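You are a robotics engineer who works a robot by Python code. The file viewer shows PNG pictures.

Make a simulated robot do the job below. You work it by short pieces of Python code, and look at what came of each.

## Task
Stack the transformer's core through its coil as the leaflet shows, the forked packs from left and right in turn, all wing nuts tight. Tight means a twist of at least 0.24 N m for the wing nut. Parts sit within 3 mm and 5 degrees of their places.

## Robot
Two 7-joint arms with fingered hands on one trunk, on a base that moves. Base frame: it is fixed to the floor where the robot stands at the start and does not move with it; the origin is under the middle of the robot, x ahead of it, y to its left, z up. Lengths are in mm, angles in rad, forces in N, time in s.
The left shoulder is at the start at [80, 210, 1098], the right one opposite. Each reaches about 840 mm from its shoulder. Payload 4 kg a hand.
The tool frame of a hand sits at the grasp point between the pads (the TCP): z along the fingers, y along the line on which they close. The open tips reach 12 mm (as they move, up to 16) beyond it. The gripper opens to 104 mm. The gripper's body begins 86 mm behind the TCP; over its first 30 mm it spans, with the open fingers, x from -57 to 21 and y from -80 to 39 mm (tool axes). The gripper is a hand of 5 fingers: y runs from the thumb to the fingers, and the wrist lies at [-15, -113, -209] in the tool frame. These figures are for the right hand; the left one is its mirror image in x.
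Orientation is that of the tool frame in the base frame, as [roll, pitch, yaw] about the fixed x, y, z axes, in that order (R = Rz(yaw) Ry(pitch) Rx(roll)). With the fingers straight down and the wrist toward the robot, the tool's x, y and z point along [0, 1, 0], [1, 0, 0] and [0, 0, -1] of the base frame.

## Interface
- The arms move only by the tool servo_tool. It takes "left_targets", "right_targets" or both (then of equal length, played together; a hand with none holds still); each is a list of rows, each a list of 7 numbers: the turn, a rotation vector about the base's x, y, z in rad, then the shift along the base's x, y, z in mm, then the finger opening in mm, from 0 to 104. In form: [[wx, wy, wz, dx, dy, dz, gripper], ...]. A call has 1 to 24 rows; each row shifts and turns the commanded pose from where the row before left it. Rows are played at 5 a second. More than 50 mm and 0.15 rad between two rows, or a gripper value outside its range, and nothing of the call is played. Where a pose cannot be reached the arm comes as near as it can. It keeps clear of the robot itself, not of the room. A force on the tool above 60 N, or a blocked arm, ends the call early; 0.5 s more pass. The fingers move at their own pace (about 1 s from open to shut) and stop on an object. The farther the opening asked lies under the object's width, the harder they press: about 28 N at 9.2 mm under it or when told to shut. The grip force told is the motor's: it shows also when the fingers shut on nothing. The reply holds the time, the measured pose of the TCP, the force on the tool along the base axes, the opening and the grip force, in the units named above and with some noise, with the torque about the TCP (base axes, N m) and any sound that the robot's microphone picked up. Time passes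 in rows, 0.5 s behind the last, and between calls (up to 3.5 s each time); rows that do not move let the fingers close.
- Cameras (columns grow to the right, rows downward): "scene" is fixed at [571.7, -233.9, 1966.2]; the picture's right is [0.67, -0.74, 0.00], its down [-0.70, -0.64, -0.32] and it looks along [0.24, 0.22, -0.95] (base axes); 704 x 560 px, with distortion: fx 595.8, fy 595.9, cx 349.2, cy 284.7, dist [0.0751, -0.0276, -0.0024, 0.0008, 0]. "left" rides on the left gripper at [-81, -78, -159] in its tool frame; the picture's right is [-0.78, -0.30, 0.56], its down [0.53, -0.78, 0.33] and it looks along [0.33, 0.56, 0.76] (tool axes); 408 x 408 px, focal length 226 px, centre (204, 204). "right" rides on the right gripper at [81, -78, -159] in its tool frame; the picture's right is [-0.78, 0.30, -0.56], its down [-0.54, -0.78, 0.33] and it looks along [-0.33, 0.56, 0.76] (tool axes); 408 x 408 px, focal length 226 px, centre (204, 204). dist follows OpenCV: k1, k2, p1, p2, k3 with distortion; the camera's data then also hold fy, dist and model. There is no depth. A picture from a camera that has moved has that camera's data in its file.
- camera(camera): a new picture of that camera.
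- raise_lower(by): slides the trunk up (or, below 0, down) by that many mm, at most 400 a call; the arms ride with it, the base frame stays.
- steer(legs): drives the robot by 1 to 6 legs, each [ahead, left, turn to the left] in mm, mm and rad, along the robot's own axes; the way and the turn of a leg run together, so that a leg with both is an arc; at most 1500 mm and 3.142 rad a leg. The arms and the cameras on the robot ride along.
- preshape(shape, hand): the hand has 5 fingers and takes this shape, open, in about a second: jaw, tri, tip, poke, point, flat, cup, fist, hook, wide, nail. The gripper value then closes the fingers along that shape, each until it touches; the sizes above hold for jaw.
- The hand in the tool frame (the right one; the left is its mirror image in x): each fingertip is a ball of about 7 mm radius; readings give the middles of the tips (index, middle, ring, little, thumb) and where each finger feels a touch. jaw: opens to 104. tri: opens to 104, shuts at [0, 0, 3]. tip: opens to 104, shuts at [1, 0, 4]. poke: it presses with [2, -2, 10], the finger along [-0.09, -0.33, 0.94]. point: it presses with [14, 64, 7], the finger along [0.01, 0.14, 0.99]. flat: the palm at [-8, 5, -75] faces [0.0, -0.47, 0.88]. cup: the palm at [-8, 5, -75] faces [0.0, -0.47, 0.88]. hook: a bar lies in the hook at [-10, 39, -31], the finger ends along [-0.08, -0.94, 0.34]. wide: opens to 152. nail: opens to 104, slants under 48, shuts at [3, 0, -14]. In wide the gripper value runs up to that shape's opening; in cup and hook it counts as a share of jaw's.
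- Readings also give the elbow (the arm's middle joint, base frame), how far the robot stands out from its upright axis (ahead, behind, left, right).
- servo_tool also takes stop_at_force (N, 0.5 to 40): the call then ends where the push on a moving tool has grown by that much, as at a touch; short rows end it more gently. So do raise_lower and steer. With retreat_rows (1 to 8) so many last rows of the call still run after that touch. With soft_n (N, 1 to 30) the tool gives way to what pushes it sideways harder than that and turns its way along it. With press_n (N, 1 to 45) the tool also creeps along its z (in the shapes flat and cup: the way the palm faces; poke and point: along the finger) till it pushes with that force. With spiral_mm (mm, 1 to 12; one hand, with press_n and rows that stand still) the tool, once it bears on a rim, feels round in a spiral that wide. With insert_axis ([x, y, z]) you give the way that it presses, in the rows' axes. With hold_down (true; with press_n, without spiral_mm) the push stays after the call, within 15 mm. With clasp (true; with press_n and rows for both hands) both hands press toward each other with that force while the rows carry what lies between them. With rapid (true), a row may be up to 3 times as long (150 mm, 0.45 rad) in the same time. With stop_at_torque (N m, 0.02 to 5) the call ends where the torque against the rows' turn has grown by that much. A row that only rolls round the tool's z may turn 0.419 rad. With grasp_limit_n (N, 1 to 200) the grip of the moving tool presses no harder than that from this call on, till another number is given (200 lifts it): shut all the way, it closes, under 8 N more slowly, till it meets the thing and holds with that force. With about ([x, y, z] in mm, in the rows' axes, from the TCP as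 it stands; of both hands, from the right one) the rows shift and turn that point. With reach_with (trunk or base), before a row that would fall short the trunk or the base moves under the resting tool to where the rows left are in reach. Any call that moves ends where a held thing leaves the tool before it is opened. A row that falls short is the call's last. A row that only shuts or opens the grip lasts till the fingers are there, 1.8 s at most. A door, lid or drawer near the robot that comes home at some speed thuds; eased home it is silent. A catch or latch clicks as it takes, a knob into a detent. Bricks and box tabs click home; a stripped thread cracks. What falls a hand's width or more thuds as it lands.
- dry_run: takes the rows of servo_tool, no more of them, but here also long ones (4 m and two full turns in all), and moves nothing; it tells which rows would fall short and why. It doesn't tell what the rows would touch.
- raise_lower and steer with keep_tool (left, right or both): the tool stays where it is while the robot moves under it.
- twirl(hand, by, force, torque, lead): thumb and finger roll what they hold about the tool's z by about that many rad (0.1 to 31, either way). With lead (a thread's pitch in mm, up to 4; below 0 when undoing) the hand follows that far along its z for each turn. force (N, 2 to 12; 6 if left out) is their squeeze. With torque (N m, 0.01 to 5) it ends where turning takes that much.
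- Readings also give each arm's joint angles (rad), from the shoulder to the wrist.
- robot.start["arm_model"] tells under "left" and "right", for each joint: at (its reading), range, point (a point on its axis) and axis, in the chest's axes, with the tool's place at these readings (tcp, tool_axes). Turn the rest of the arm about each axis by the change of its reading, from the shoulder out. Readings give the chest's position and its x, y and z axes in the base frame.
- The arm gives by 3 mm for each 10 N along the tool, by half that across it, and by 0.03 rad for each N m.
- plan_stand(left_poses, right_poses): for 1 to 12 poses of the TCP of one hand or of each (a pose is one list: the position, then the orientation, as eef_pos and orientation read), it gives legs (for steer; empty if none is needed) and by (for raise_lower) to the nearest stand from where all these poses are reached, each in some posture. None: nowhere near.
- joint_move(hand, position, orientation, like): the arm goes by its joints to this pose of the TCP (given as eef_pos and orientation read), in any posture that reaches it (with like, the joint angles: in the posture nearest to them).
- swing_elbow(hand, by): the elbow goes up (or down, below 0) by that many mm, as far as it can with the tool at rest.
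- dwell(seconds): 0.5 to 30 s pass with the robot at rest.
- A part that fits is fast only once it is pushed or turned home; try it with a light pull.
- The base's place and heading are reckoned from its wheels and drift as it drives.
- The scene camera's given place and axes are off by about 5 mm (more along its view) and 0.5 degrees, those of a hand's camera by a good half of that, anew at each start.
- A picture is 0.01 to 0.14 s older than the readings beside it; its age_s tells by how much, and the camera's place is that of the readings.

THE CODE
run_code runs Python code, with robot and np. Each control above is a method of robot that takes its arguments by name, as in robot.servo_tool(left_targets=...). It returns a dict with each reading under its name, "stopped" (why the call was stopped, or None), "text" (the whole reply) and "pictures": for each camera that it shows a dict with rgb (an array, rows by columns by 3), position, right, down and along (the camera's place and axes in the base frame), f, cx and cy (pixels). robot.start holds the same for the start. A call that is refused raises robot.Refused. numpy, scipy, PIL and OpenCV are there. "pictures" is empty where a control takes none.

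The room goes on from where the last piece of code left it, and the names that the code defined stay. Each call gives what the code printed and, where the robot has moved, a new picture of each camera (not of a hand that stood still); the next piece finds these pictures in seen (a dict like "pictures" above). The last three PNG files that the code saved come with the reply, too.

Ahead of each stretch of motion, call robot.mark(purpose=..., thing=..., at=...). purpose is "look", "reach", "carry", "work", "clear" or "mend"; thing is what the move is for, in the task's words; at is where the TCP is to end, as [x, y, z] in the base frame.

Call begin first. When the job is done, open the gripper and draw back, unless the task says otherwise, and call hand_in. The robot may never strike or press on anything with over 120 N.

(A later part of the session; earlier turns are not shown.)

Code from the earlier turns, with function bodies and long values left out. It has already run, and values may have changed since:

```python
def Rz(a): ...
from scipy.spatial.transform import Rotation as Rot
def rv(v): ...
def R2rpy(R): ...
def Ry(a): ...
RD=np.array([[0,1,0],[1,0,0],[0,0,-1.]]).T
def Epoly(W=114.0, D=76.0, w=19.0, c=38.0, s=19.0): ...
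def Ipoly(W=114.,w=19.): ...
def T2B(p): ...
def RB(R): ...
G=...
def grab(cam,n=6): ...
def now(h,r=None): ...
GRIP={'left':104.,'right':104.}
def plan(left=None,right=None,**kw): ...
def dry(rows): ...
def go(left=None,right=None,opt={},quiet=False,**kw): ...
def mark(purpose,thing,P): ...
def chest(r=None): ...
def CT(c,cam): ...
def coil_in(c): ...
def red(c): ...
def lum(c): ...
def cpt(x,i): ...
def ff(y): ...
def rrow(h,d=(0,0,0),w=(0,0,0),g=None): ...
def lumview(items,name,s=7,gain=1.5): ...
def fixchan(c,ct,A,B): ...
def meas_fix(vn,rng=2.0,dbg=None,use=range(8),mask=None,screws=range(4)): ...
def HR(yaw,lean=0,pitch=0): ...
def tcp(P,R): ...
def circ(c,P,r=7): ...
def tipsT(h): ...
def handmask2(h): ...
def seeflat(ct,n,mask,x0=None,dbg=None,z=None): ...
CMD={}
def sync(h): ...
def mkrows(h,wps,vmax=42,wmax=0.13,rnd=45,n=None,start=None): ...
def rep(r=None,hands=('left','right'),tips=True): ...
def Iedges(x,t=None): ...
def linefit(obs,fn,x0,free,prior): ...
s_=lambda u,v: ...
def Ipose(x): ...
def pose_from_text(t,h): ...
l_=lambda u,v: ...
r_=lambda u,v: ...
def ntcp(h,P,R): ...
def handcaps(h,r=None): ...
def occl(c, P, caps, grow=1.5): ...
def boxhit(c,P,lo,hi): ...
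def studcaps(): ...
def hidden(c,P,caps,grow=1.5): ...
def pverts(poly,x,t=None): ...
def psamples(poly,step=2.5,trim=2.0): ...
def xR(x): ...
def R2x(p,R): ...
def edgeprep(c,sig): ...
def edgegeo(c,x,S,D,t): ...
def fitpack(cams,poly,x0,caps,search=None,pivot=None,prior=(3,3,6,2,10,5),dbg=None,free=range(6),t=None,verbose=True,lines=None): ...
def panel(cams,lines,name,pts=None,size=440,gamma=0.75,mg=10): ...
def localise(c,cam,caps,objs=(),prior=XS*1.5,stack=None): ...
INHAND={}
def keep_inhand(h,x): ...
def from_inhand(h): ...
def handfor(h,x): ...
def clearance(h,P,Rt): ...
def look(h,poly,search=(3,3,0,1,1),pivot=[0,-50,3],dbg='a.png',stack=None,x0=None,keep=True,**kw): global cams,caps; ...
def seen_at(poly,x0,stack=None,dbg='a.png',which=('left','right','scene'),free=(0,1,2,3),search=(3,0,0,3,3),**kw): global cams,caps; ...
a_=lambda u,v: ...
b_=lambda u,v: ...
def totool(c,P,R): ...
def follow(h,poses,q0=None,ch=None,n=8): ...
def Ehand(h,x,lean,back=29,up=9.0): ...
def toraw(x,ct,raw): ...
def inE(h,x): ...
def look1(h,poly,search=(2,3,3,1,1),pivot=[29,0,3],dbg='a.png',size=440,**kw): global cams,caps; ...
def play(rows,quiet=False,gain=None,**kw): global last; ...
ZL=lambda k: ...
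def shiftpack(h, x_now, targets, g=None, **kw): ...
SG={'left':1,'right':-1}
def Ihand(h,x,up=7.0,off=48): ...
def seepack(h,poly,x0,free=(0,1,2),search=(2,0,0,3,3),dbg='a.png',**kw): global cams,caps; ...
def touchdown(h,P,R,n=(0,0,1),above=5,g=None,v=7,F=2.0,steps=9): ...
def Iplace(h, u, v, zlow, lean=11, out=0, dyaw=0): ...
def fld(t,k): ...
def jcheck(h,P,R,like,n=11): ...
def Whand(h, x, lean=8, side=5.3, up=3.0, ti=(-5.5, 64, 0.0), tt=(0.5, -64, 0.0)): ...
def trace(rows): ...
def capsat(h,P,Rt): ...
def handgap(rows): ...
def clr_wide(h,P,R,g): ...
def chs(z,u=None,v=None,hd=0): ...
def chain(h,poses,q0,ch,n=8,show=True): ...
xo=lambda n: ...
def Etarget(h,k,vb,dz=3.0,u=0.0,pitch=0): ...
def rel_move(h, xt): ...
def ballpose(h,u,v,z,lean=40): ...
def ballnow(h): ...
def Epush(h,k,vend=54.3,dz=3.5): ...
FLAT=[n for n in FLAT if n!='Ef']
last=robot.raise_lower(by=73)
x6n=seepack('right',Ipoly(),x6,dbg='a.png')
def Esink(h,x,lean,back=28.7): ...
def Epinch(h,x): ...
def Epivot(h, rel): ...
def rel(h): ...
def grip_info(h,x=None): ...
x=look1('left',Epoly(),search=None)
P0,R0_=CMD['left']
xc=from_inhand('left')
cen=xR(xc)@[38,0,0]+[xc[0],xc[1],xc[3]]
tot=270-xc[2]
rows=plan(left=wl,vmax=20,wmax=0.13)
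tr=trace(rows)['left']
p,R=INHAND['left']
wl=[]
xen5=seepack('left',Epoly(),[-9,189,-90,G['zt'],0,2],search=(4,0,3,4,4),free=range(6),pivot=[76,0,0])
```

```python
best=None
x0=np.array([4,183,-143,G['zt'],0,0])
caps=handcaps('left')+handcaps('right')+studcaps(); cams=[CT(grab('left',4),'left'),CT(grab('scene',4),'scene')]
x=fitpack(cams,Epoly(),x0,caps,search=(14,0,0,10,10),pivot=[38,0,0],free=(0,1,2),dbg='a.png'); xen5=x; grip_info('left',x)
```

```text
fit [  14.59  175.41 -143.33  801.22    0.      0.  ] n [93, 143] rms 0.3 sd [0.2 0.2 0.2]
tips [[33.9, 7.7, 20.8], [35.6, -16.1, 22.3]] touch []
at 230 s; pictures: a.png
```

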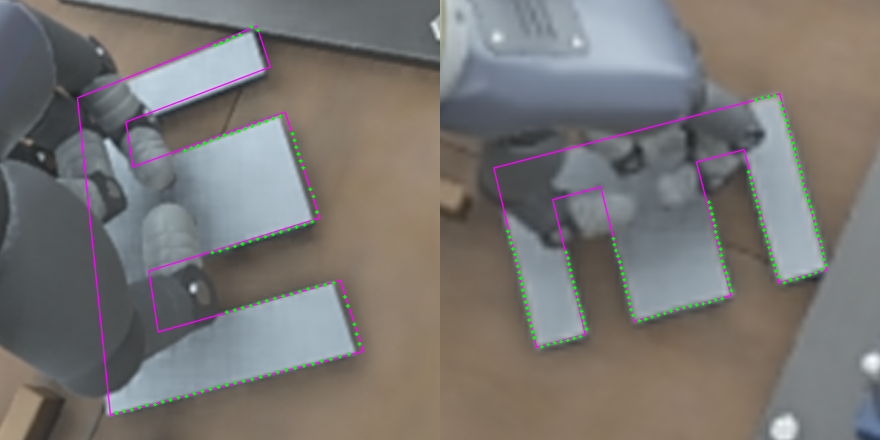

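```python
P,R=Ehand('left',xen5,43,back=28.3)
chain('left',[now('left'),(P,R),(P+[0,0,40],R),([0,92,846],HR(0,-47))],last['left_joint angles'],chest())
print('capsule bottoms',np.round([min(a[2]-ra,b[2]-rb)-G['zt'] for (a,ra),(b,rb) in handcaps('left',{**last,'left_eef_pos':T2B(P+[0,0,1.5]),'left_orientation':R2rpy(RB(R))})]))
mark('mend','forked pack',P)
go(left=[(P+[0,0,16],R,42),(P+[0,0,7],R,42)],vmax=12,wmax=0.11,quiet=True)
x=seepack('left',Epoly(),xen5,search=(1,0,0,2,2)); t=np.array(inE('left',x)); print(t,last.get('left_touch'))
```

```text
[-16. 157. 806.] [ 0.3   0.09 -0.21  1.3   0.7  -1.19 -1.03] err 0 mg 0.81 elb [-347.  250. 1043.]
   [-14. 153. 798.] [ 0.28  0.54 -0.16  0.52  1.   -1.48 -1.16] err 0 mg 0.48 elb [-223.  285. 1075.]
   [-14. 153. 838.] [ 0.3   0.47 -0.17  0.76  0.98 -1.59 -1.02] err 0 mg 0.42 elb [-242.  283. 1066.]
   [  0  92 846] [ 0.2  -0.11 -0.14  1.39  1.04 -0.8  -0.37] err 0 mg 0.48 elb [-405.  236. 1047.]
capsule bottoms [  5.   5.  25.  45.   5.   5.  19.  11.   2.   2.   7.  -3.  -3.   5.  -1.  -1.  50.  35.  23.  10.  55. 148. 116.]
fit [  17.42  178.13 -143.25  801.22    0.      0.  ] n [99] rms 0.48 sd [0.1 0.2 0.2]
  diff [2.8 2.7 0.1 0.  0.  0. ]
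[[ 32.9  29.6  16.1]
 [ 30.4 -28.   16.7]] None
at 232 s; pictures: scene, left, a.png
```

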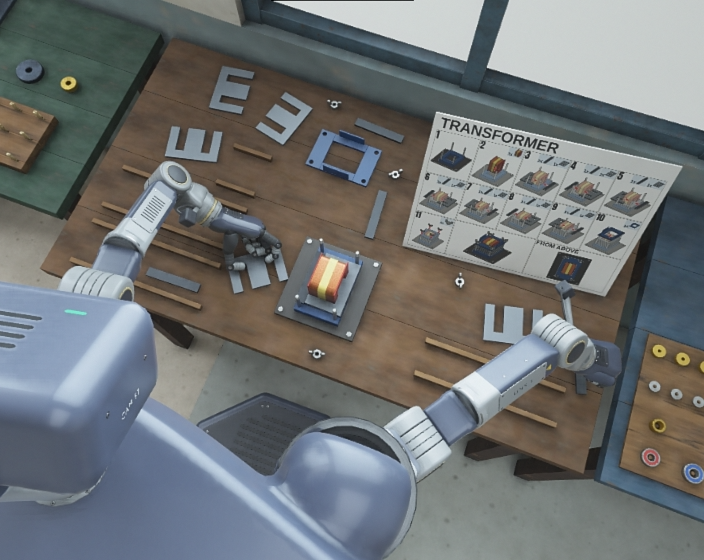

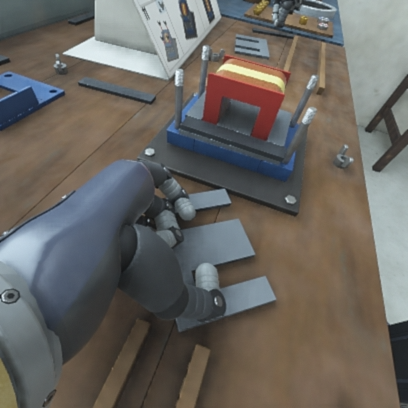

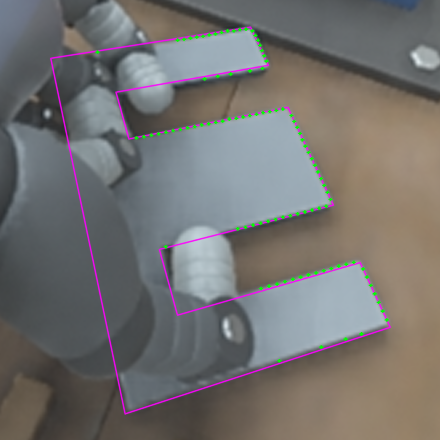

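```python
x=seepack('left',Epoly(),xen5,search=(1,0,0,3,3),free=(0,1,2,3)); print(inE('left',x))
x_=seepack('left',Epoly(),x,search=None,free=range(6)); print(inE('left',x_))
c=localise(grab('left',4),'left',caps,[n for n in FLAT if n!='Ee'],stack=12); x2_=fitpack([c],Epoly(),xen5,caps,free=(0,1,2))
```

```text
fit [  17.14  176.52 -143.32  798.92    0.      0.  ] n [117] rms 0.23 sd [0.1 0.3 0.2 0.3]
  diff [ 2.6  1.1  0.  -2.3  0.   0. ]
[[31.6, 28.5, 18.4], [29.2, -29.1, 19.0]]
fit [  17.11  176.48 -143.29  798.88    0.05    0.05] n [116] rms 0.21 sd [0.2 0.3 0.3 0.7 0.5 0.7]
  diff [-0. -0.  0. -0.  0.  0.]
[[31.6, 28.5, 18.5], [29.2, -29.1, 19.1]]
 loc left [-1.55 -0.9   2.3  -0.19 -0.06 -0.07] [232, 60, 65, 8] 1 cost 17.5
fit [  15.64  174.74 -143.48  801.22    0.      0.  ] n [127] rms 0.23 sd [0.1 0.2 0.2]
at 232 s; pictures: a.png
```

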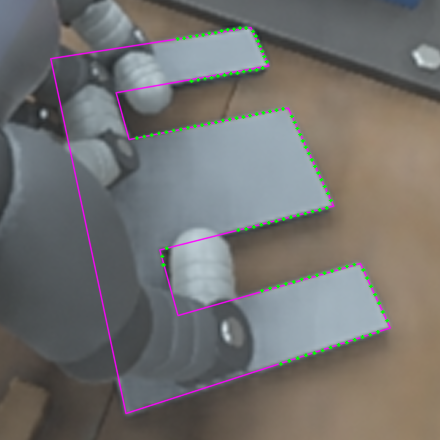

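```python
t=np.array(inE('left',x)); d=xR(x)@[28.6-t[:,0].mean(),-t[:,1].mean(),0]
play({'left':[rrow('left',(d[0]/2,d[1]/2,-1.5))]*2+[rrow('left',(0,0,-1.2))]*8},stop_at_force=2.0)
x=seepack('left',Epoly(),x,search=None,free=(0,1,2,3)); grip_info('left',x)
```

```text
left T [-11.6 154.5 804.8] rpy [-42.9   0.  -53.3] F [-0.2 -0.7  0.2] M [ 0.04 -0.06  0.01] w 41.1 gf 0.0 q [ 0.27  0.54 -0.16  0.53  0.99 -1.48 -1.14] elb [-226.  289. 1074.]
    tips [-2.2, 28.7, -13.0] [-0.8, -28.9, -15.3] mean F 
  t 233.3 chest z 1344.4 ['left_touch: [-, -, -, [49.9, 15.8, -39.9], -]', "stopped in row 3 (left hand): the force on the tool changed by as much as was asked; the commanded pose now lies on the row's line, as far along as the tool got"]
fit [  15.76  177.   -143.51  799.08    0.      0.  ] n [129] rms 0.22 sd [0.1 0.2 0.2 0.3]
  diff [-1.4  0.5 -0.2  0.2  0.   0. ]
tips [[28.0, 30.5, 16.7], [25.6, -27.1, 17.5]] touch [None, None, None, [-28.4, 17.4, 1.0], None]
at 233 s; pictures: scene, a.png
```

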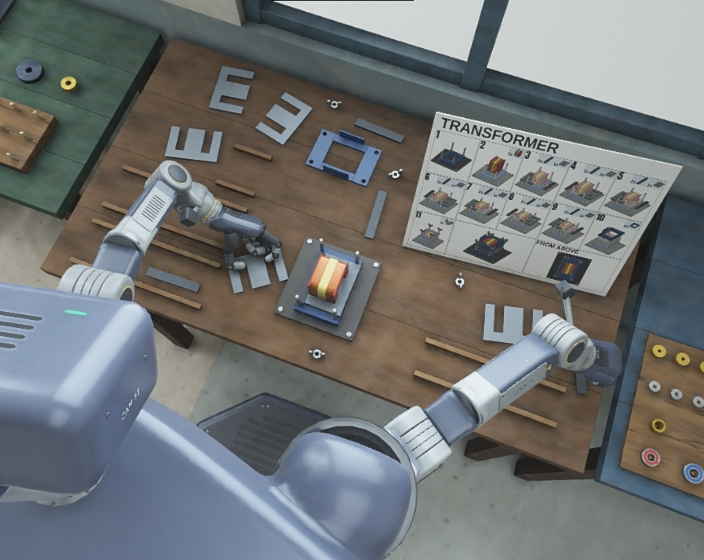

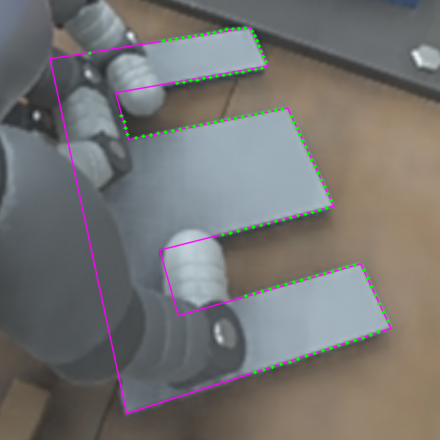

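```python
P,R=Ehand('left',x,35,back=29.3,up=14.0)
go(left=[(P,R,42)],vmax=5,wmax=0.05,quiet=True)
x=seepack('left',Epoly(),x,search=None,free=(0,1,2,3)); grip_info('left',x)
t=np.array(inE('left',x)); d=np.clip(xR(x)@[29.3-t[:,0].mean(),-t[:,1].mean(),0],-2,2)*0.5
play({'left':[rrow('left',(d[0],d[1],-1.0))]+[rrow('left',(0,0,-1.1))]*6},stop_at_force=2.0)
x=seepack('left',Epoly(),x,search=None,free=(0,1,2,3)); grip_info('left',x)
```

```text
fit [  15.81  175.62 -143.32  801.04    0.      0.  ] n [130] rms 0.25 sd [0.1 0.2 0.2 0.3]
  diff [ 0.1 -1.4  0.2  2.   0.   0. ]
tips [[30.3, 27.8, 11.8], [27.9, -29.8, 13.0]] touch []
left T [-13.8 154.9 798.4] rpy [-35.2   0.3 -53.3] F [-0.4 -1.5  1.9] M [0.1  0.04 0.04] w 41.7 gf 0.1 q [ 0.28  0.43 -0.18  0.74  0.93 -1.42 -1.12] elb [-255.  282. 1061.]
    tips [-2.2, 28.7, -13.0] [-1.3, -29.5, -14.7] mean F 
  t 235.9 chest z 1344.4 ['left_touch: [-, -, -, -, [4.3, -38.1, -10.8]]', "stopped in row 4 (left hand): the force on the tool changed by as much as was asked; the commanded pose now lies on the row's line, as far along as the tool got"]
fit [  16.18  175.93 -143.36  800.32    0.      0.  ] n [128] rms 0.24 sd [0.1 0.2 0.2 0.3]
  diff [ 0.4  0.3 -0.  -0.7  0.   0. ]
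tips [[30.9, 27.7, 9.8], [29.3, -30.5, 11.0]] touch [None, None, None, None, [27.0, -39.1, 4.6]]
at 236 s; pictures: scene, left, a.png
```

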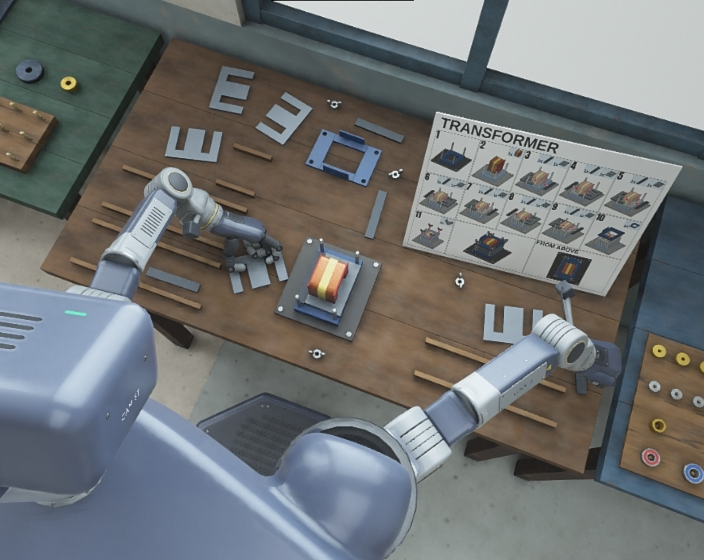

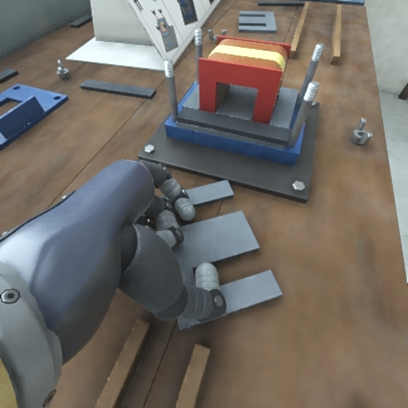

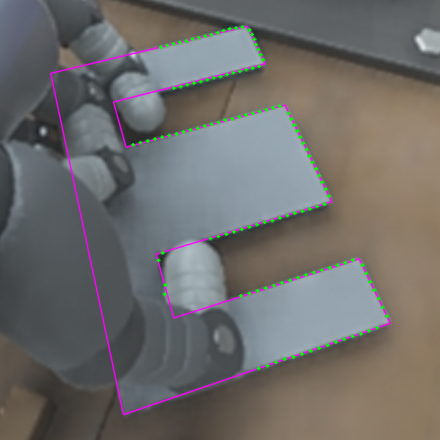

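```python
def Epinch(h,x,F=4):
    t=np.array(inE(h,x)); d=xR(x)@[0,-t[:,1].mean()*0.8,0]
    play({h:[rrow(h,(d[0],d[1],0),g=35.5)]+[rrow(h,g=35.5)]*3},press_n=F,insert_axis=[0,0,-1],grasp_limit_n=6,quiet=True)
    grip_info(h,x)
    play({h:[rrow(h,g=20)]},press_n=F,insert_axis=[0,0,-1],grasp_limit_n=8,quiet=True)
    x=seepack(h,Epoly(),x,search=None,free=(0,1,2,3)); grip_info(h,x); keep_inhand(h,x); return x
def Elift(h,x,up=22,lean=41,N=16):
    s=SG[h]; P0,R0=CMD[h]; piv=np.array([2.0*s,0,-7.5]); Pp=P0+R0@piv; R1=xR(x)@HR(90*s,-s*lean)
    go(**{h:[(P0+[0,0,6],R0,20),(Pp+[0,0,up]-R1@piv,R1,20)]},vmax=7,wmax=0.05,rnd=5,opt=dict(grasp_limit_n=N),quiet=True)
    print(last['stopped'])
    if last['stopped']: return None
    Epivot(h,47); x=look1(h,Epoly(),search=(2,1.5,6,1,1),pivot=[30,0,3]); print('rel',rel(h)); grip_info(h,x); return x
x=Epinch('left',x)
mark('carry','forked pack',[0,31,842])
x=Elift('left',x)
```

```text
tips [[28.9, 26.2, 10.8], [27.9, -24.8, 11.1]] touch [None, None, None, None, [25.7, -33.5, 5.8]]
fit [  15.28  176.82 -143.44  799.38    0.      0.  ] n [129] rms 0.25 sd [0.1 0.2 0.2 0.3]
  diff [-0.9  0.9 -0.1 -0.9  0.   0. ]
tips [[29.4, 25.2, 10.1], [27.2, -23.0, 11.5]] touch [[29.5, 19.9, 4.0], None, None, None, [28.5, -21.8, 3.9]]
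stopped in row 6 (left hand): the held thing left the tool; the commanded pose is now the measured one
at 240 s; pictures: scene, left, a.png
```

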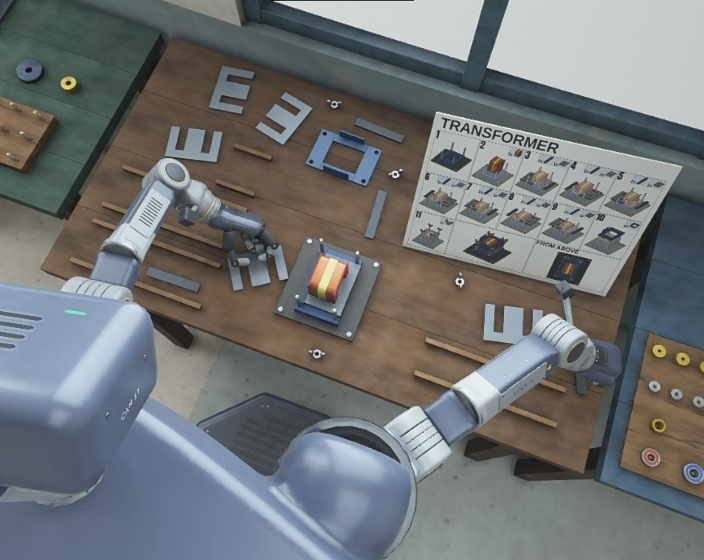

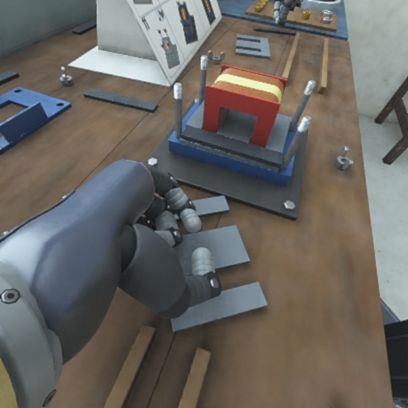

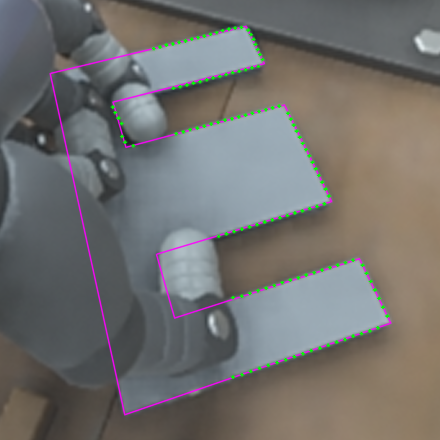

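```python
def Ehand2(h,x,lean,back=29,up=9.0,roll=2.2):
    s=SG[h]; RE=xR(x); R=RE@Rz(np.radians(90*s))@Ry(np.radians(roll))@HR(0,-s*lean); P=RE@[back,0,up]+[x[0],x[1],x[3]]
    return P-R@np.array([-1.9*s,-0.6,-14.3]),R
x=seepack('left',Epoly(),[15.3,176.8,-143.4,800.3,0,0],search=(5,0,0,6,6),free=(0,1,2,3)); grip_info('left',x)
P,R=Ehand2('left',x,35,back=29.5,up=15)
mark('mend','forked pack',P)
go(left=[(P+[0,0,8],R,39.5),(P,R,39.5)],vmax=7,wmax=0.06,quiet=True)
x=seepack('left',Epoly(),x,search=None,free=(0,1,2,3)); grip_info('left',x)
```

```text
fit [  19.57  174.42 -145.75  800.83    0.      0.  ] n [122] rms 0.21 sd [0.1 0.2 0.1 0.3]
  diff [ 4.3 -2.4 -2.3  0.5  0.   0. ]
tips [[31.0, 10.2, 33.5], [30.4, -16.5, 34.8]] touch []
fit [  20.64  175.09 -145.69  799.37    0.      0.  ] n [124] rms 0.24 sd [0.1 0.2 0.2 0.3]
  diff [ 1.1  0.7  0.1 -1.5  0.   0. ]
tips [[30.3, 27.6, 12.7], [29.6, -26.4, 16.2]] touch []
at 242 s; pictures: scene, left, a.png
```

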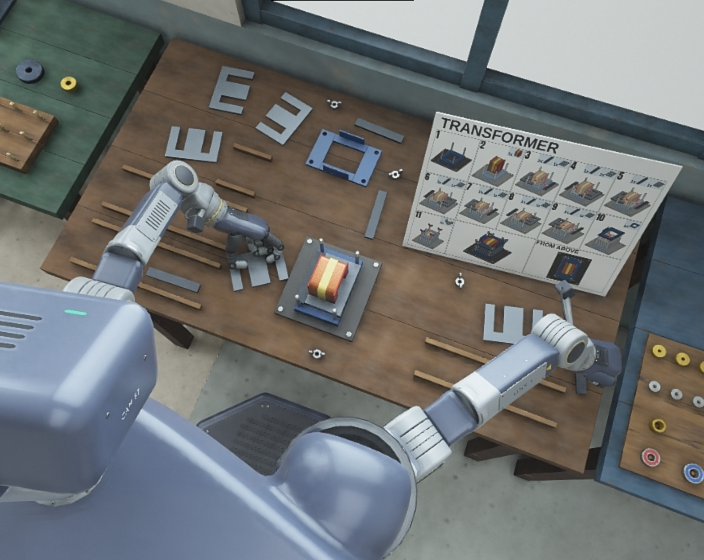

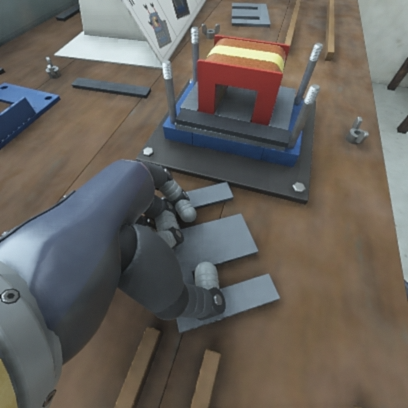

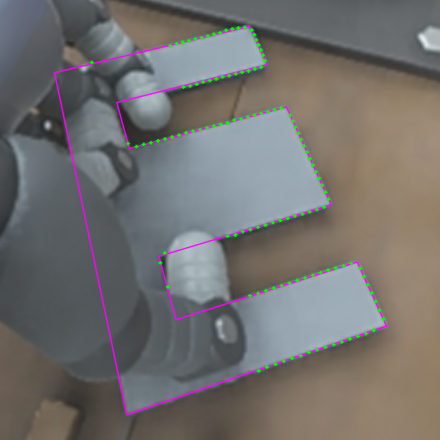

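```python
ax=xR(x)[:,0]; Rn=Ehand2('left',x,35,roll=1.3)[1]; w=np.degrees(Rot.from_matrix(Rn@Ehand2('left',x,35,roll=2.2)[1].T).as_rotvec())
play({'left':[rrow('left',(0,0,-1.0),w)]+[rrow('left',(0,0,-1.1))]*7},stop_at_force=2.0,quiet=True); print(last['stopped']); grip_info('left',x)
play({'left':[rrow('left',g=35)]*4},press_n=5,insert_axis=[0,0,-1],grasp_limit_n=6,quiet=True)
x=seepack('left',Epoly(),x,search=None,free=(0,1,2,3)); grip_info('left',x); print(last['left_gripper_width'],last['left_mean force'] if 'left_mean force' in last else '')
```

```text
stopped in row 6 (left hand): the force on the tool changed by as much as was asked; the commanded pose now lies on the row's line, as far along as the tool got
tips [[30.2, 29.3, 12.2], [29.6, -26.2, 13.5]] touch [[28.0, 39.7, 7.2], None, None, None, None]
fit [  20.63  174.86 -145.59  800.07    0.      0.  ] n [119] rms 0.23 sd [0.1 0.2 0.2 0.3]
  diff [-0.  -0.2  0.1  0.7  0.   0. ]
tips [[30.2, 23.6, 9.6], [30.6, -26.2, 10.9]] touch [[27.7, 39.8, 5.1], None, None, None, [29.5, -29.8, 3.9]]
34.9 [-0.92, 0.89, 5.08]
at 245 s; pictures: scene, left, a.png
```

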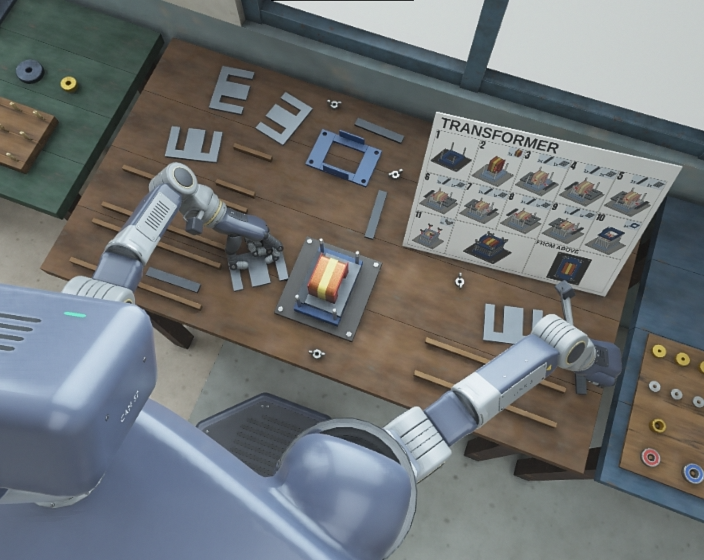

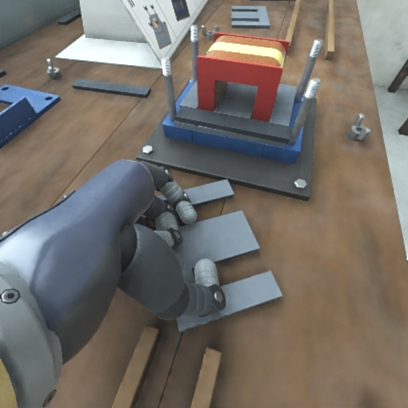

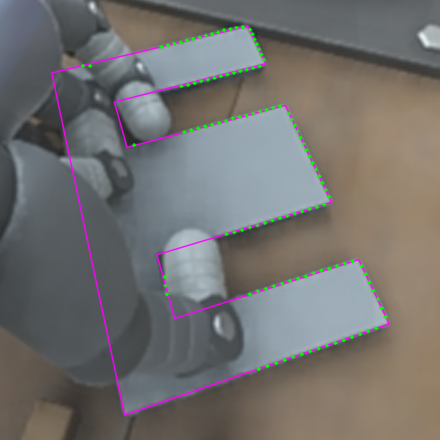

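```python
play({'left':[rrow('left',g=18)]*2},press_n=5,insert_axis=[0,0,-1],grasp_limit_n=20)
x=seepack('left',Epoly(),x,search=None,free=(0,1,2,3)); grip_info('left',x); keep_inhand('left',x); xk=x.copy()
mark('carry','forked pack',[0,31,842])
P0,R0_=CMD['left']; piv=np.array([2.0,0,-7.5]); Pp_=P0+R0_@piv; R1=rv(-xR(x)[:,1]*np.radians(6))@R0_
go(left=[(Pp_+[0,0,13]-R1@piv,R1,18)],vmax=4,wmax=0.03)
if not last['stopped']:
    Epivot('left',44); x=look1('left',Epoly(),search=(2,1.5,7.5,1,1),pivot=[30,0,3]); print('rel',rel('left'),'tip z',(xR(x)@[76,0,0])[2]+x[3]); grip_info('left',x)
```

```text
left T [ -8.6 153.7 797.8] rpy [-35.2   0.9 -55.8] F [-1.5 -0.   7. ] M [-0.07 -0.07 -0.09] w 32.8 gf 20.2 q [ 0.26  0.48 -0.18  0.67  0.93 -1.43 -1.15] elb [-239.  285. 1066.]
    tips [-1.1, 23.3, -13.9] [-1.9, -25.1, -15.5] mean F [-1.18  1.61  6.84]
  t 246.1 chest z 1345.0 ['left_touch: [[3.0, 17.5, -8.6], -, -, -, [1.4, -20.0, -7.2]]']
fit [  20.6   174.57 -145.63  800.75    0.      0.  ] n [124] rms 0.23 sd [0.1 0.2 0.2 0.3]
  diff [-0.  -0.3 -0.   0.7  0.   0. ]
tips [[28.8, 24.3, 8.7], [28.5, -24.1, 11.2]] touch [[28.5, 18.4, 2.1], None, None, None, [30.6, -19.1, 2.4]]
  track err left [-1.3  0.6 -1.7] [ 0.42 -0.17  0.14]
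left T [-10.3 154.  809.8] rpy [-40.9   1.2 -55.7] F [ 0.1  0.2 -2.6] M [-0.02 -0.01 -0.01] w 30.8 gf 20.1 q [ 0.25  0.54 -0.17  0.58  0.96 -1.49 -1.12] elb [-226.  285. 1072.]
    tips [-2.0, 22.7, -12.9] [-1.2, -25.2, -13.9] mean F 
  t 247.6 chest z 1344.7 ['left_touch: [[2.0, 19.1, -7.4], [17.5, 23.6, -24.5], -, -, [1.9, -18.6, -6.8]]']
fit [  19.78  175.43 -146.56  812.8     0.69    3.75] n [128] rms 0.34 sd [0.3 0.3 0.3 1.1 0.5 0.9]
  was [  19.3  175.3 -145.5  813.8   -0.3    3.1]
rel 44.6 tip z 807.8221753132268
tips [[29.1, 24.2, 9.2], [28.5, -23.7, 11.0]] touch [[30.1, 20.4, 2.6], [7.0, 24.6, 3.8], None, None, [31.1, -17.3, 3.5]]
at 248 s; pictures: scene, left, a.png
```

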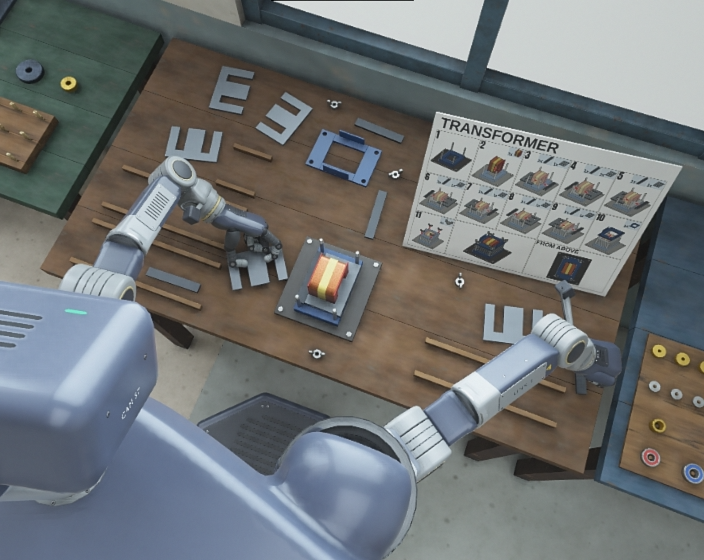

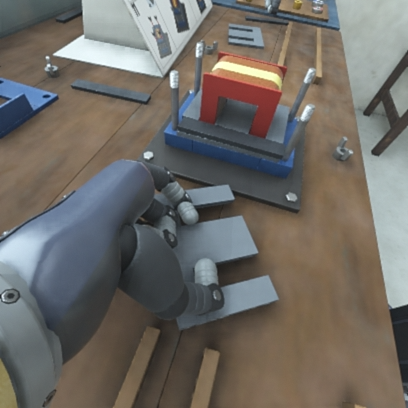

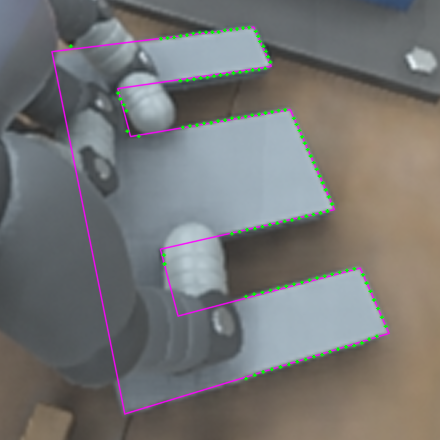

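```python
xn=from_inhand('left')
w1=handfor('left',np.array([17,174,-140,832,0,1.5])); w2=handfor('left',np.array([4,152,-98,ZL(3)+4,0,0])); w3=handfor('left',Etarget('left',3,127))
go(left=[(*w1,18),(*w2,18),(*w3,18)],vmax=16,wmax=0.09,rnd=20)
FLAT=[n for n in FLAT if n!='Ee']
if not last['stopped']:
    x=look('left',Epoly(),search=(1,1.5,1.5,2,2),pivot=[30,0,3],stack=12); grip_info('left')
    print('tip centre',xR(x)@[76,0,0]+[x[0],x[1],x[3]])
```

```text
track err left [-1.  -1.5 -0.1] [-0.3   0.24 -0.07]
left T [  0.3  88.5 841.4] rpy [-44.9   2.1   0.7] F [-0.3 -0.3 -3.5] M [0.   0.   0.01] w 30.6 gf 20.0 q [ 0.15 -0.09 -0.15  1.38  0.94 -0.76 -0.25] elb [-406.  245. 1045.]
    tips [-2.4, 22.7, -12.3] [-2.9, -24.2, -13.8] mean F 
  t 250.6 chest z 1343.7 ['left_touch: [[2.0, 19.4, -8.0], [16.4, 24.4, -24.8], -, -, [0.5, -19.9, -7.5]]']
 loc left [-0.28 -0.85  1.25  0.02 -0.12  0.15] [233, 78, 82, 4] 1 cost 13.0
 loc right [0.18 2.39 0.39 0.2  0.02 0.13] [79, 46] 0 cost 7.6
fit [  0.65 124.4  -88.53 841.68  -1.8   -0.71] n [125, 134] rms 0.31 sd [0.2 0.2 0.2 1.  0.3 0.8]
  was [ -1.  125.5 -90.1 841.8  -0.2  -0.3]
tips [[29.3, 21.6, 9.6], [28.0, -25.3, 11.3]] touch [[29.1, 18.2, 3.5], [7.2, 23.5, 5.4], None, None, [30.0, -21.1, 4.4]]
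tip centre [  2.59993309  48.42760767 842.63202171]
at 251 s; pictures: scene, left, a.png
```

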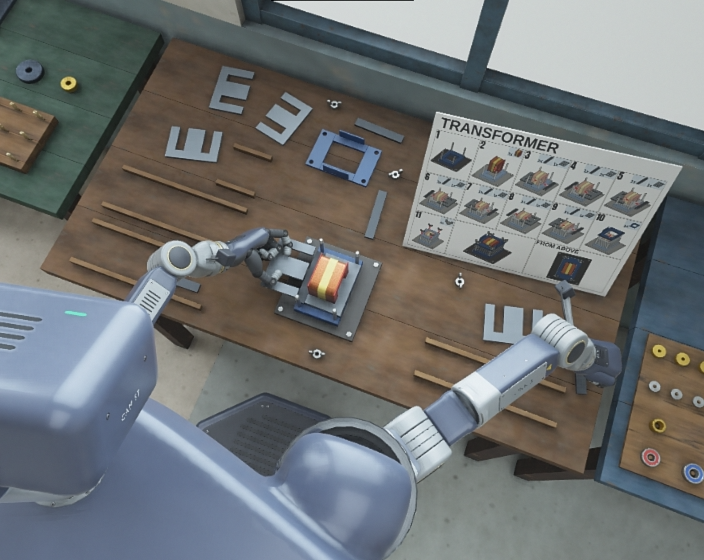

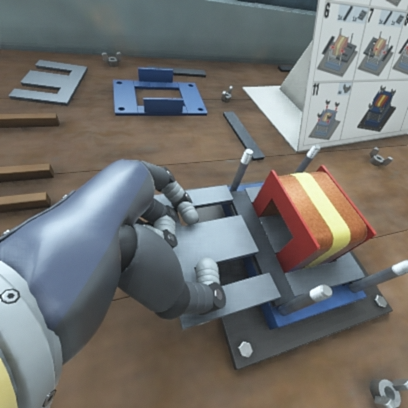

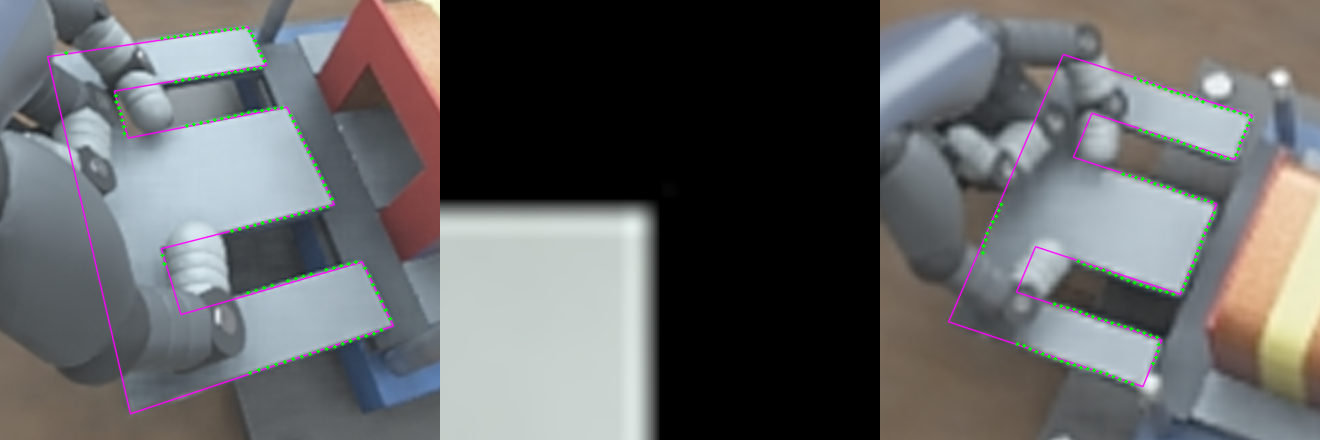

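```python
def Esquare(h,k,vb=124,dz=3.0,stack=None,tol=0.7):
    for i in range(2):
        x=from_inhand(h); tip=xR(x)@[76,0,0]+[x[0],x[1],x[3]]
        if abs(tip[0])<tol and abs(x[0])<1.0 and abs(x[4])<0.8 and abs(tip[2]-ZL(k)-dz)<1.3: return True
        P,R=rel_move(h,Etarget(h,k,vb,dz=dz)); go(**{h:[(P,R,GRIP[h])]},vmax=4,wmax=0.03,quiet=True)
        x=look(h,Epoly(),search=None,stack=stack); print('tip centre',(xR(x)@[76,0,0]+[x[0],x[1],x[3]]).round(1))
    x=from_inhand(h); tip=xR(x)@[76,0,0]+[x[0],x[1],x[3]]
    return abs(tip[0])<1.0
def Einsert(h,k,dz=3.0,vb=66):
    Pb,Rb_=rel_move(h,Etarget(h,k,118,dz=dz)); Pc,Rc2=rel_move(h,Etarget(h,k,vb,dz=dz))
    go(**{h:[(Pb,Rb_,GRIP[h]),(Pc,Rc2,GRIP[h])]},vmax=5,opt=dict(stop_at_force=3))
    print(from_inhand(h).round(1))
    if last['stopped']: return False
    play({h:[rrow(h,(0,0,-1.2))]*6},stop_at_force=2.0,quiet=True); print(last['stopped'],from_inhand(h).round(1)); return True
ok=Esquare('left',3,stack=12); print(ok)
if ok: ok=Einsert('left',3)
```

```text
loc left [-0.95 -0.86  2.09  0.04 -0.08  0.14] [230, 72, 84, 4] 2 cost 13.7
 loc right [0.18 2.32 0.39 0.21 0.02 0.13] [79, 41] 0 cost 7.8
fit [ -0.53 123.38 -89.91 842.51  -0.05   0.8 ] n [121, 140] rms 0.31 sd [0.2 0.2 0.2 0.7 0.3 0.6]
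  was [  0.9 125.1 -90.2 841.   -0.3   0. ]
tip centre [ -0.4  47.4 841.5]
True
  track err left [ 0.4 -0.7 -0.4] [-0.  -0.1  0.3]
left T [  0.3  31.  840.2] rpy [-44.9   0.4  -0.7] F [ 0.4  0.7 -2.2] M [ 0.02  0.   -0.01] w 30.6 gf 19.8 q [ 0.06 -0.07 -0.27  1.35  0.89 -0.59 -0.13] elb [-398.  253. 1045.]
    tips [-2.4, 22.7, -12.3] [-2.9, -24.2, -13.8] mean F 
  t 254.7 chest z 1343.7 ['left_touch: [[2.2, 18.8, -7.7], [16.2, 23.7, -25.5], -, -, [1.8, -19.9, -6.7]]']
[  0.1  65.2 -89.7 842.    0.1  -0. ]
stopped in row 5 (left hand): the force on the tool changed by as much as was asked; the commanded pose now lies on the row's line, as far along as the tool got [ -0.3  65.1 -89.8 840.9   0.2   0.1]
at 256 s; pictures: scene, left, a.png
```

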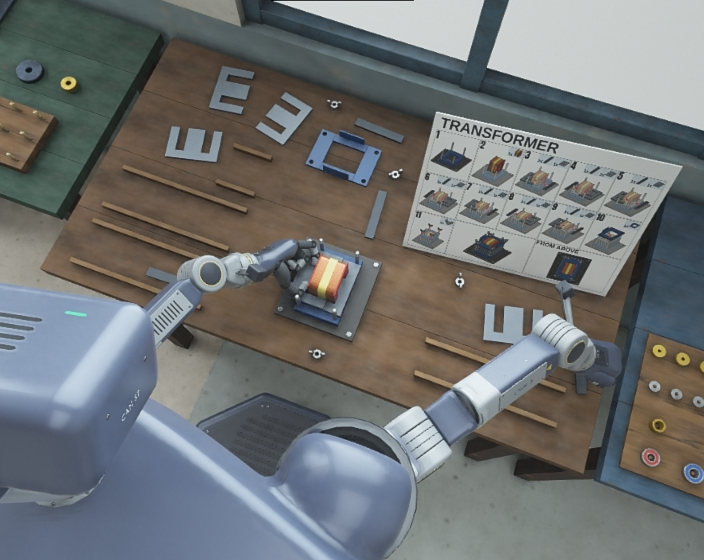

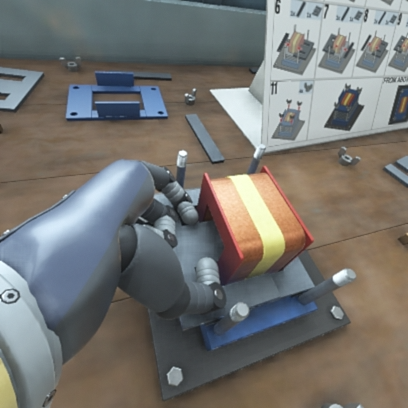

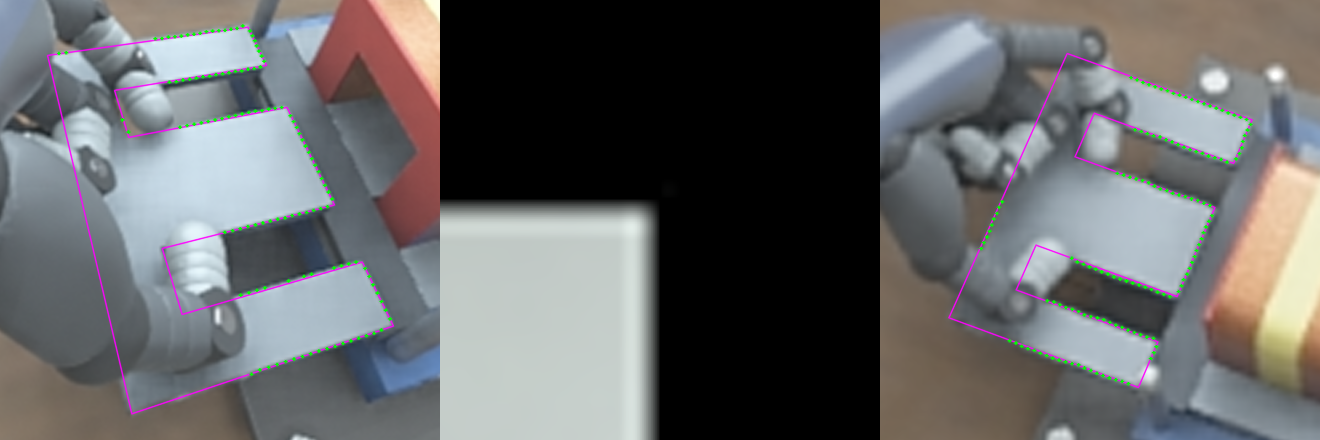

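```python
Epush('left',3,vend=55.3,dz=4.5)
xe3=seen_at(Epoly(),[0,47.5,-90,ZL(3),0,0],stack=18,free=(0,1,2),search=(1,0,0,2,3),which=('left','scene'))
```

```text
ball [ -0.2  76.1 842.2]
  track err left [ 0.9 -0.1 -1.6] [-0.19  0.06 -0.09]
left T [  1.3  48.7 830.7] rpy [-40.2   0.1  -0.1] F [ 0.4  0.9 -0.1] M [-0.03  0.01  0.02] w 40.8 gf 0.1 q [ 0.06 -0.08 -0.26  1.37  0.77 -0.59 -0.08] elb [-402.  253. 1045.]
    tips [-0.7, 26.9, -13.7] [-2.7, -28.8, -15.1] mean F 
  t 261.0 chest z 1343.7 ['left_touch: [[-4.9, 24.5, -6.1], -, -, -, -]']
ball [  0.3  56.7 842.8]
 loc left [-0.36 -0.8   0.99  0.07 -0.09  0.22] [180, 79, 103] 2 cost 11.7
fit [  0.37  49.92 -89.08 839.13   0.     0.  ] n [75, 81] rms 0.35 sd [0.2 0.2 0.2]
at 261 s; pictures: scene, left, a.png
```

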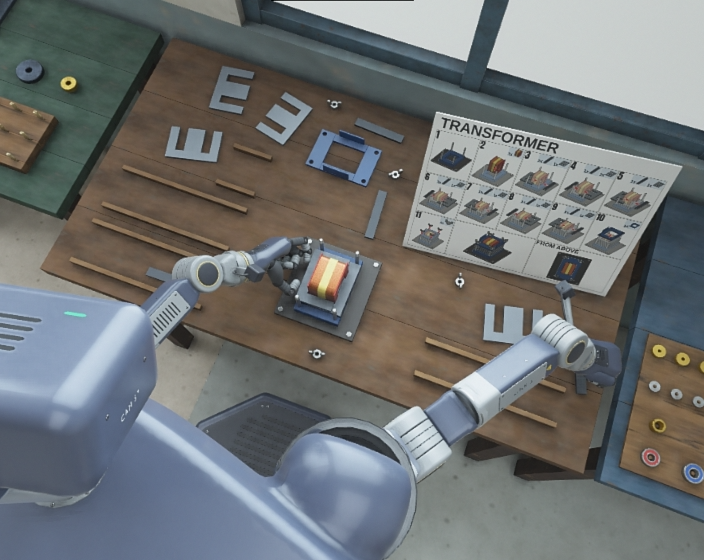

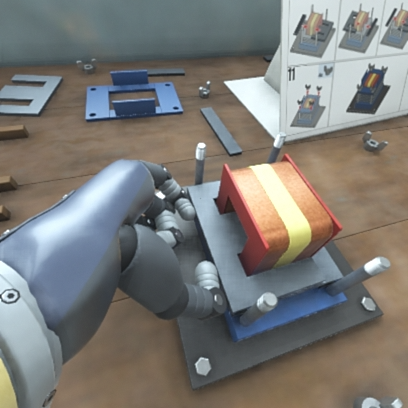

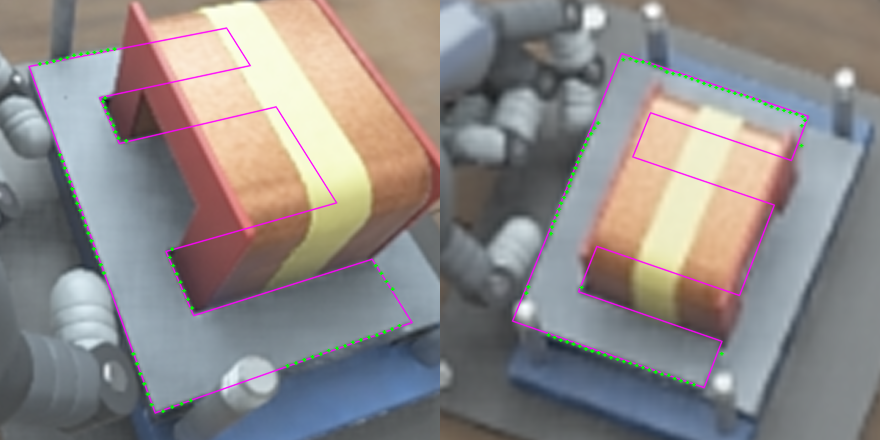

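```python
play({'left':[rrow('left',(0,-1.45,0))]*2},stop_at_force=5.0)
xe3=seen_at(Epoly(),[0,47.5,-90,ZL(3),0,0],stack=18,free=(0,1,2),search=(1,0,0,2,2),which=('left','scene'))
```

```text
track err left [ 0.3 -0.2  0.5] [ 0.08 -0.01 -0.06]
left T [  1.1  45.6 832. ] rpy [-40.    0.   -0.1] F [-0.4  0.9 -0.1] M [-0.02  0.01  0.03] w 41.1 gf 0.0 q [ 0.06 -0.08 -0.26  1.36  0.76 -0.58 -0.07] elb [-401.  249. 1044.]
    tips [-0.7, 26.9, -13.7] [-1.0, -28.4, -15.7] mean F 
  t 261.9 chest z 1343.7 ['left_touch: [-, -, -, -, [-6.7, -23.3, -8.3]]']
 loc left [-1.21 -0.6   0.95  0.03 -0.06  0.17] [176, 79, 101] 2 cost 11.4
fit [  0.44  47.07 -89.27 839.13   0.     0.  ] n [62, 93] rms 0.35 sd [0.2 0.1 0.2]
at 262 s; pictures: scene, a.png
```

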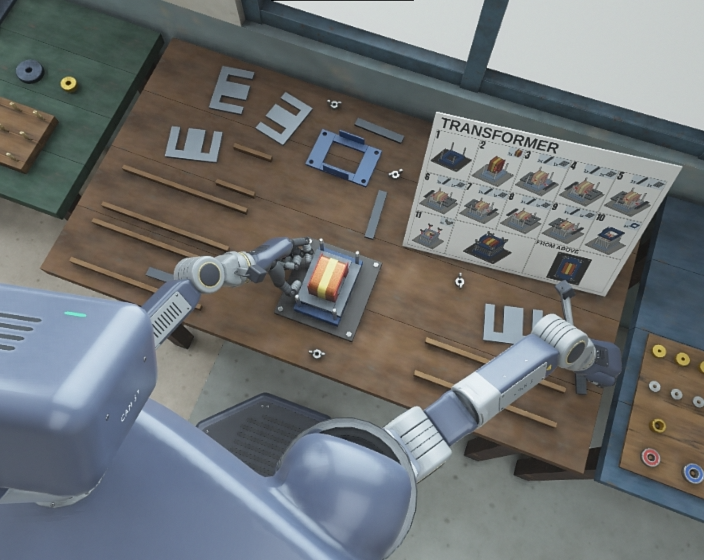

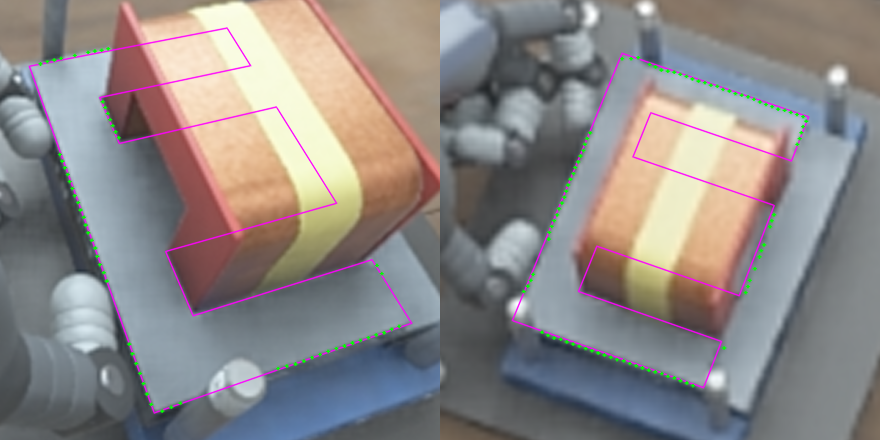

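```python
x2=xo('I2'); R2h=Rz(np.radians(x2[2]-90))@Ry(np.radians(-7))@RD; TT=np.array([-1.8,-31.0,-15.0])
def thumbpose(x,along,up): return xR(x)@[0,along,up]+[x[0],x[1],x[3]]-R2h@TT
P0,R0_=CMD['left']; P6,R6_=Ihand('right',x6n,off=0)
wl=[(P0+[0,26,6],R0_,41),([-40,210,875],HR(-35,-22),44),(thumbpose(x2,69,60)+[0,-10,0],R2h,46),(thumbpose(x2,69,28),R2h,46)]
chain('left',[now('left')]+[w[:2] for w in wl]+[(thumbpose(x2,-35,9),R2h)],last['left_joint angles'],chest())
rows=plan(left=wl,right=[(P6+[0,0,5],R6_,28)],vmax=40); dry(rows)
mark('reach','straight pack',P6)
play(rows,quiet=True)
x6n=seepack('right',Ipoly(),x6n,search=None); P6,R6_=Ihand('right',x6n,off=0); d=np.clip(P6-CMD['right'][0],-2,2)
play({'right':[rrow('right',(d[0]*.7,d[1]*.7,-1.2))]+[rrow('right',(0,0,-1.3))]*8},stop_at_force=2.0,quiet=True)
play({'right':[rrow('right')]*2},press_n=3); print(inE('right',x6n))
x2n=seepack('left',Ipoly(),x2,search=(2,0,0,3,3),dbg='b.png')
```

```text
[  1.  46. 832.] [ 0.07 -0.09 -0.25  1.39  0.77 -0.6  -0.08] err 0 mg 1.06 elb [-401.  244. 1046.]
   [  1.  72. 838.] [ 0.11 -0.11 -0.19  1.42  0.82 -0.68 -0.18] err 0 mg 1.04 elb [-406.  241. 1047.]
   [-40 210 875] [ 0.28  0.05  0.09  1.53  0.74 -1.49 -0.89] err 0 mg 0.51 elb [-359.  240. 1042.]
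   [-96. 330. 850.] [ 0.57  0.24  0.16  1.26  0.59 -1.98 -2.16] err 0 mg 0.03 elb [-308.  268. 1046.]
   [-96. 340. 818.] [ 0.6   0.27  0.16  1.12  0.55 -1.9  -2.25] err 0 mg 0.04 elb [-302.  274. 1048.]
   [-93. 236. 799.] [ 0.38  0.08  0.07  1.26  0.69 -1.69 -2.04] err 0 mg 0.13 elb [-348.  244. 1042.]
16 rows; dry: every row is in reach
left fingertips at the last pose, as now bent (base frame): [[629.0, 313.0, 835.0], [625.0, 349.0, 864.0], [638.0, 359.0, 872.0], [648.0, 366.0, 878.0], [608.0, 364.0, 829.0]]
right fingertips at the last pose, as now bent (base frame): [[1062.0, -433.0, 812.0], [1038.0, -420.0, 847.0], [1023.0, -427.0, 854.0], [1014.0, -433.0, 861.0], [1035.0, -399.0, 814.0]]
fit [  25.57 -517.3   -73.66  801.22    0.      0.  ] n [48] rms 0.14 sd [0.2 0.1 0.2]
  diff [ 0.6 -0.2  0.2  0.   0.   0. ]
right T [  23.3 -518.5  793.5] rpy [ -0.2  -0.  -73.7] F [ 1.  -0.4  2.3] M [-0.04 -0.05  0.02] w 28.7 gf 0.0 q [ 0.66  0.47 -0.04  0.82 -0.51 -0.82  0.94] elb [-262. -241. 1065.]
    tips [2.1, 20.6, -13.6] [1.7, -21.6, -15.0] mean F [0.87 0.01 1.69]
  t 268.2 chest z 1345.8 ['right_touch: [[6.5, 16.6, -7.1], -, -, -, -]']
[[21.1, -0.4, 5.9], [-21.1, -0.7, 7.3]]
fit [-94.43 305.28   1.32 801.22   0.     0.  ] n [73] rms 0.14 sd [0.1 0.3 0.2]
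  diff [ 2.3  1.3 -0.2  0.   0.   0. ]
at 268 s; pictures: scene, right, left, a.png, b.png
```

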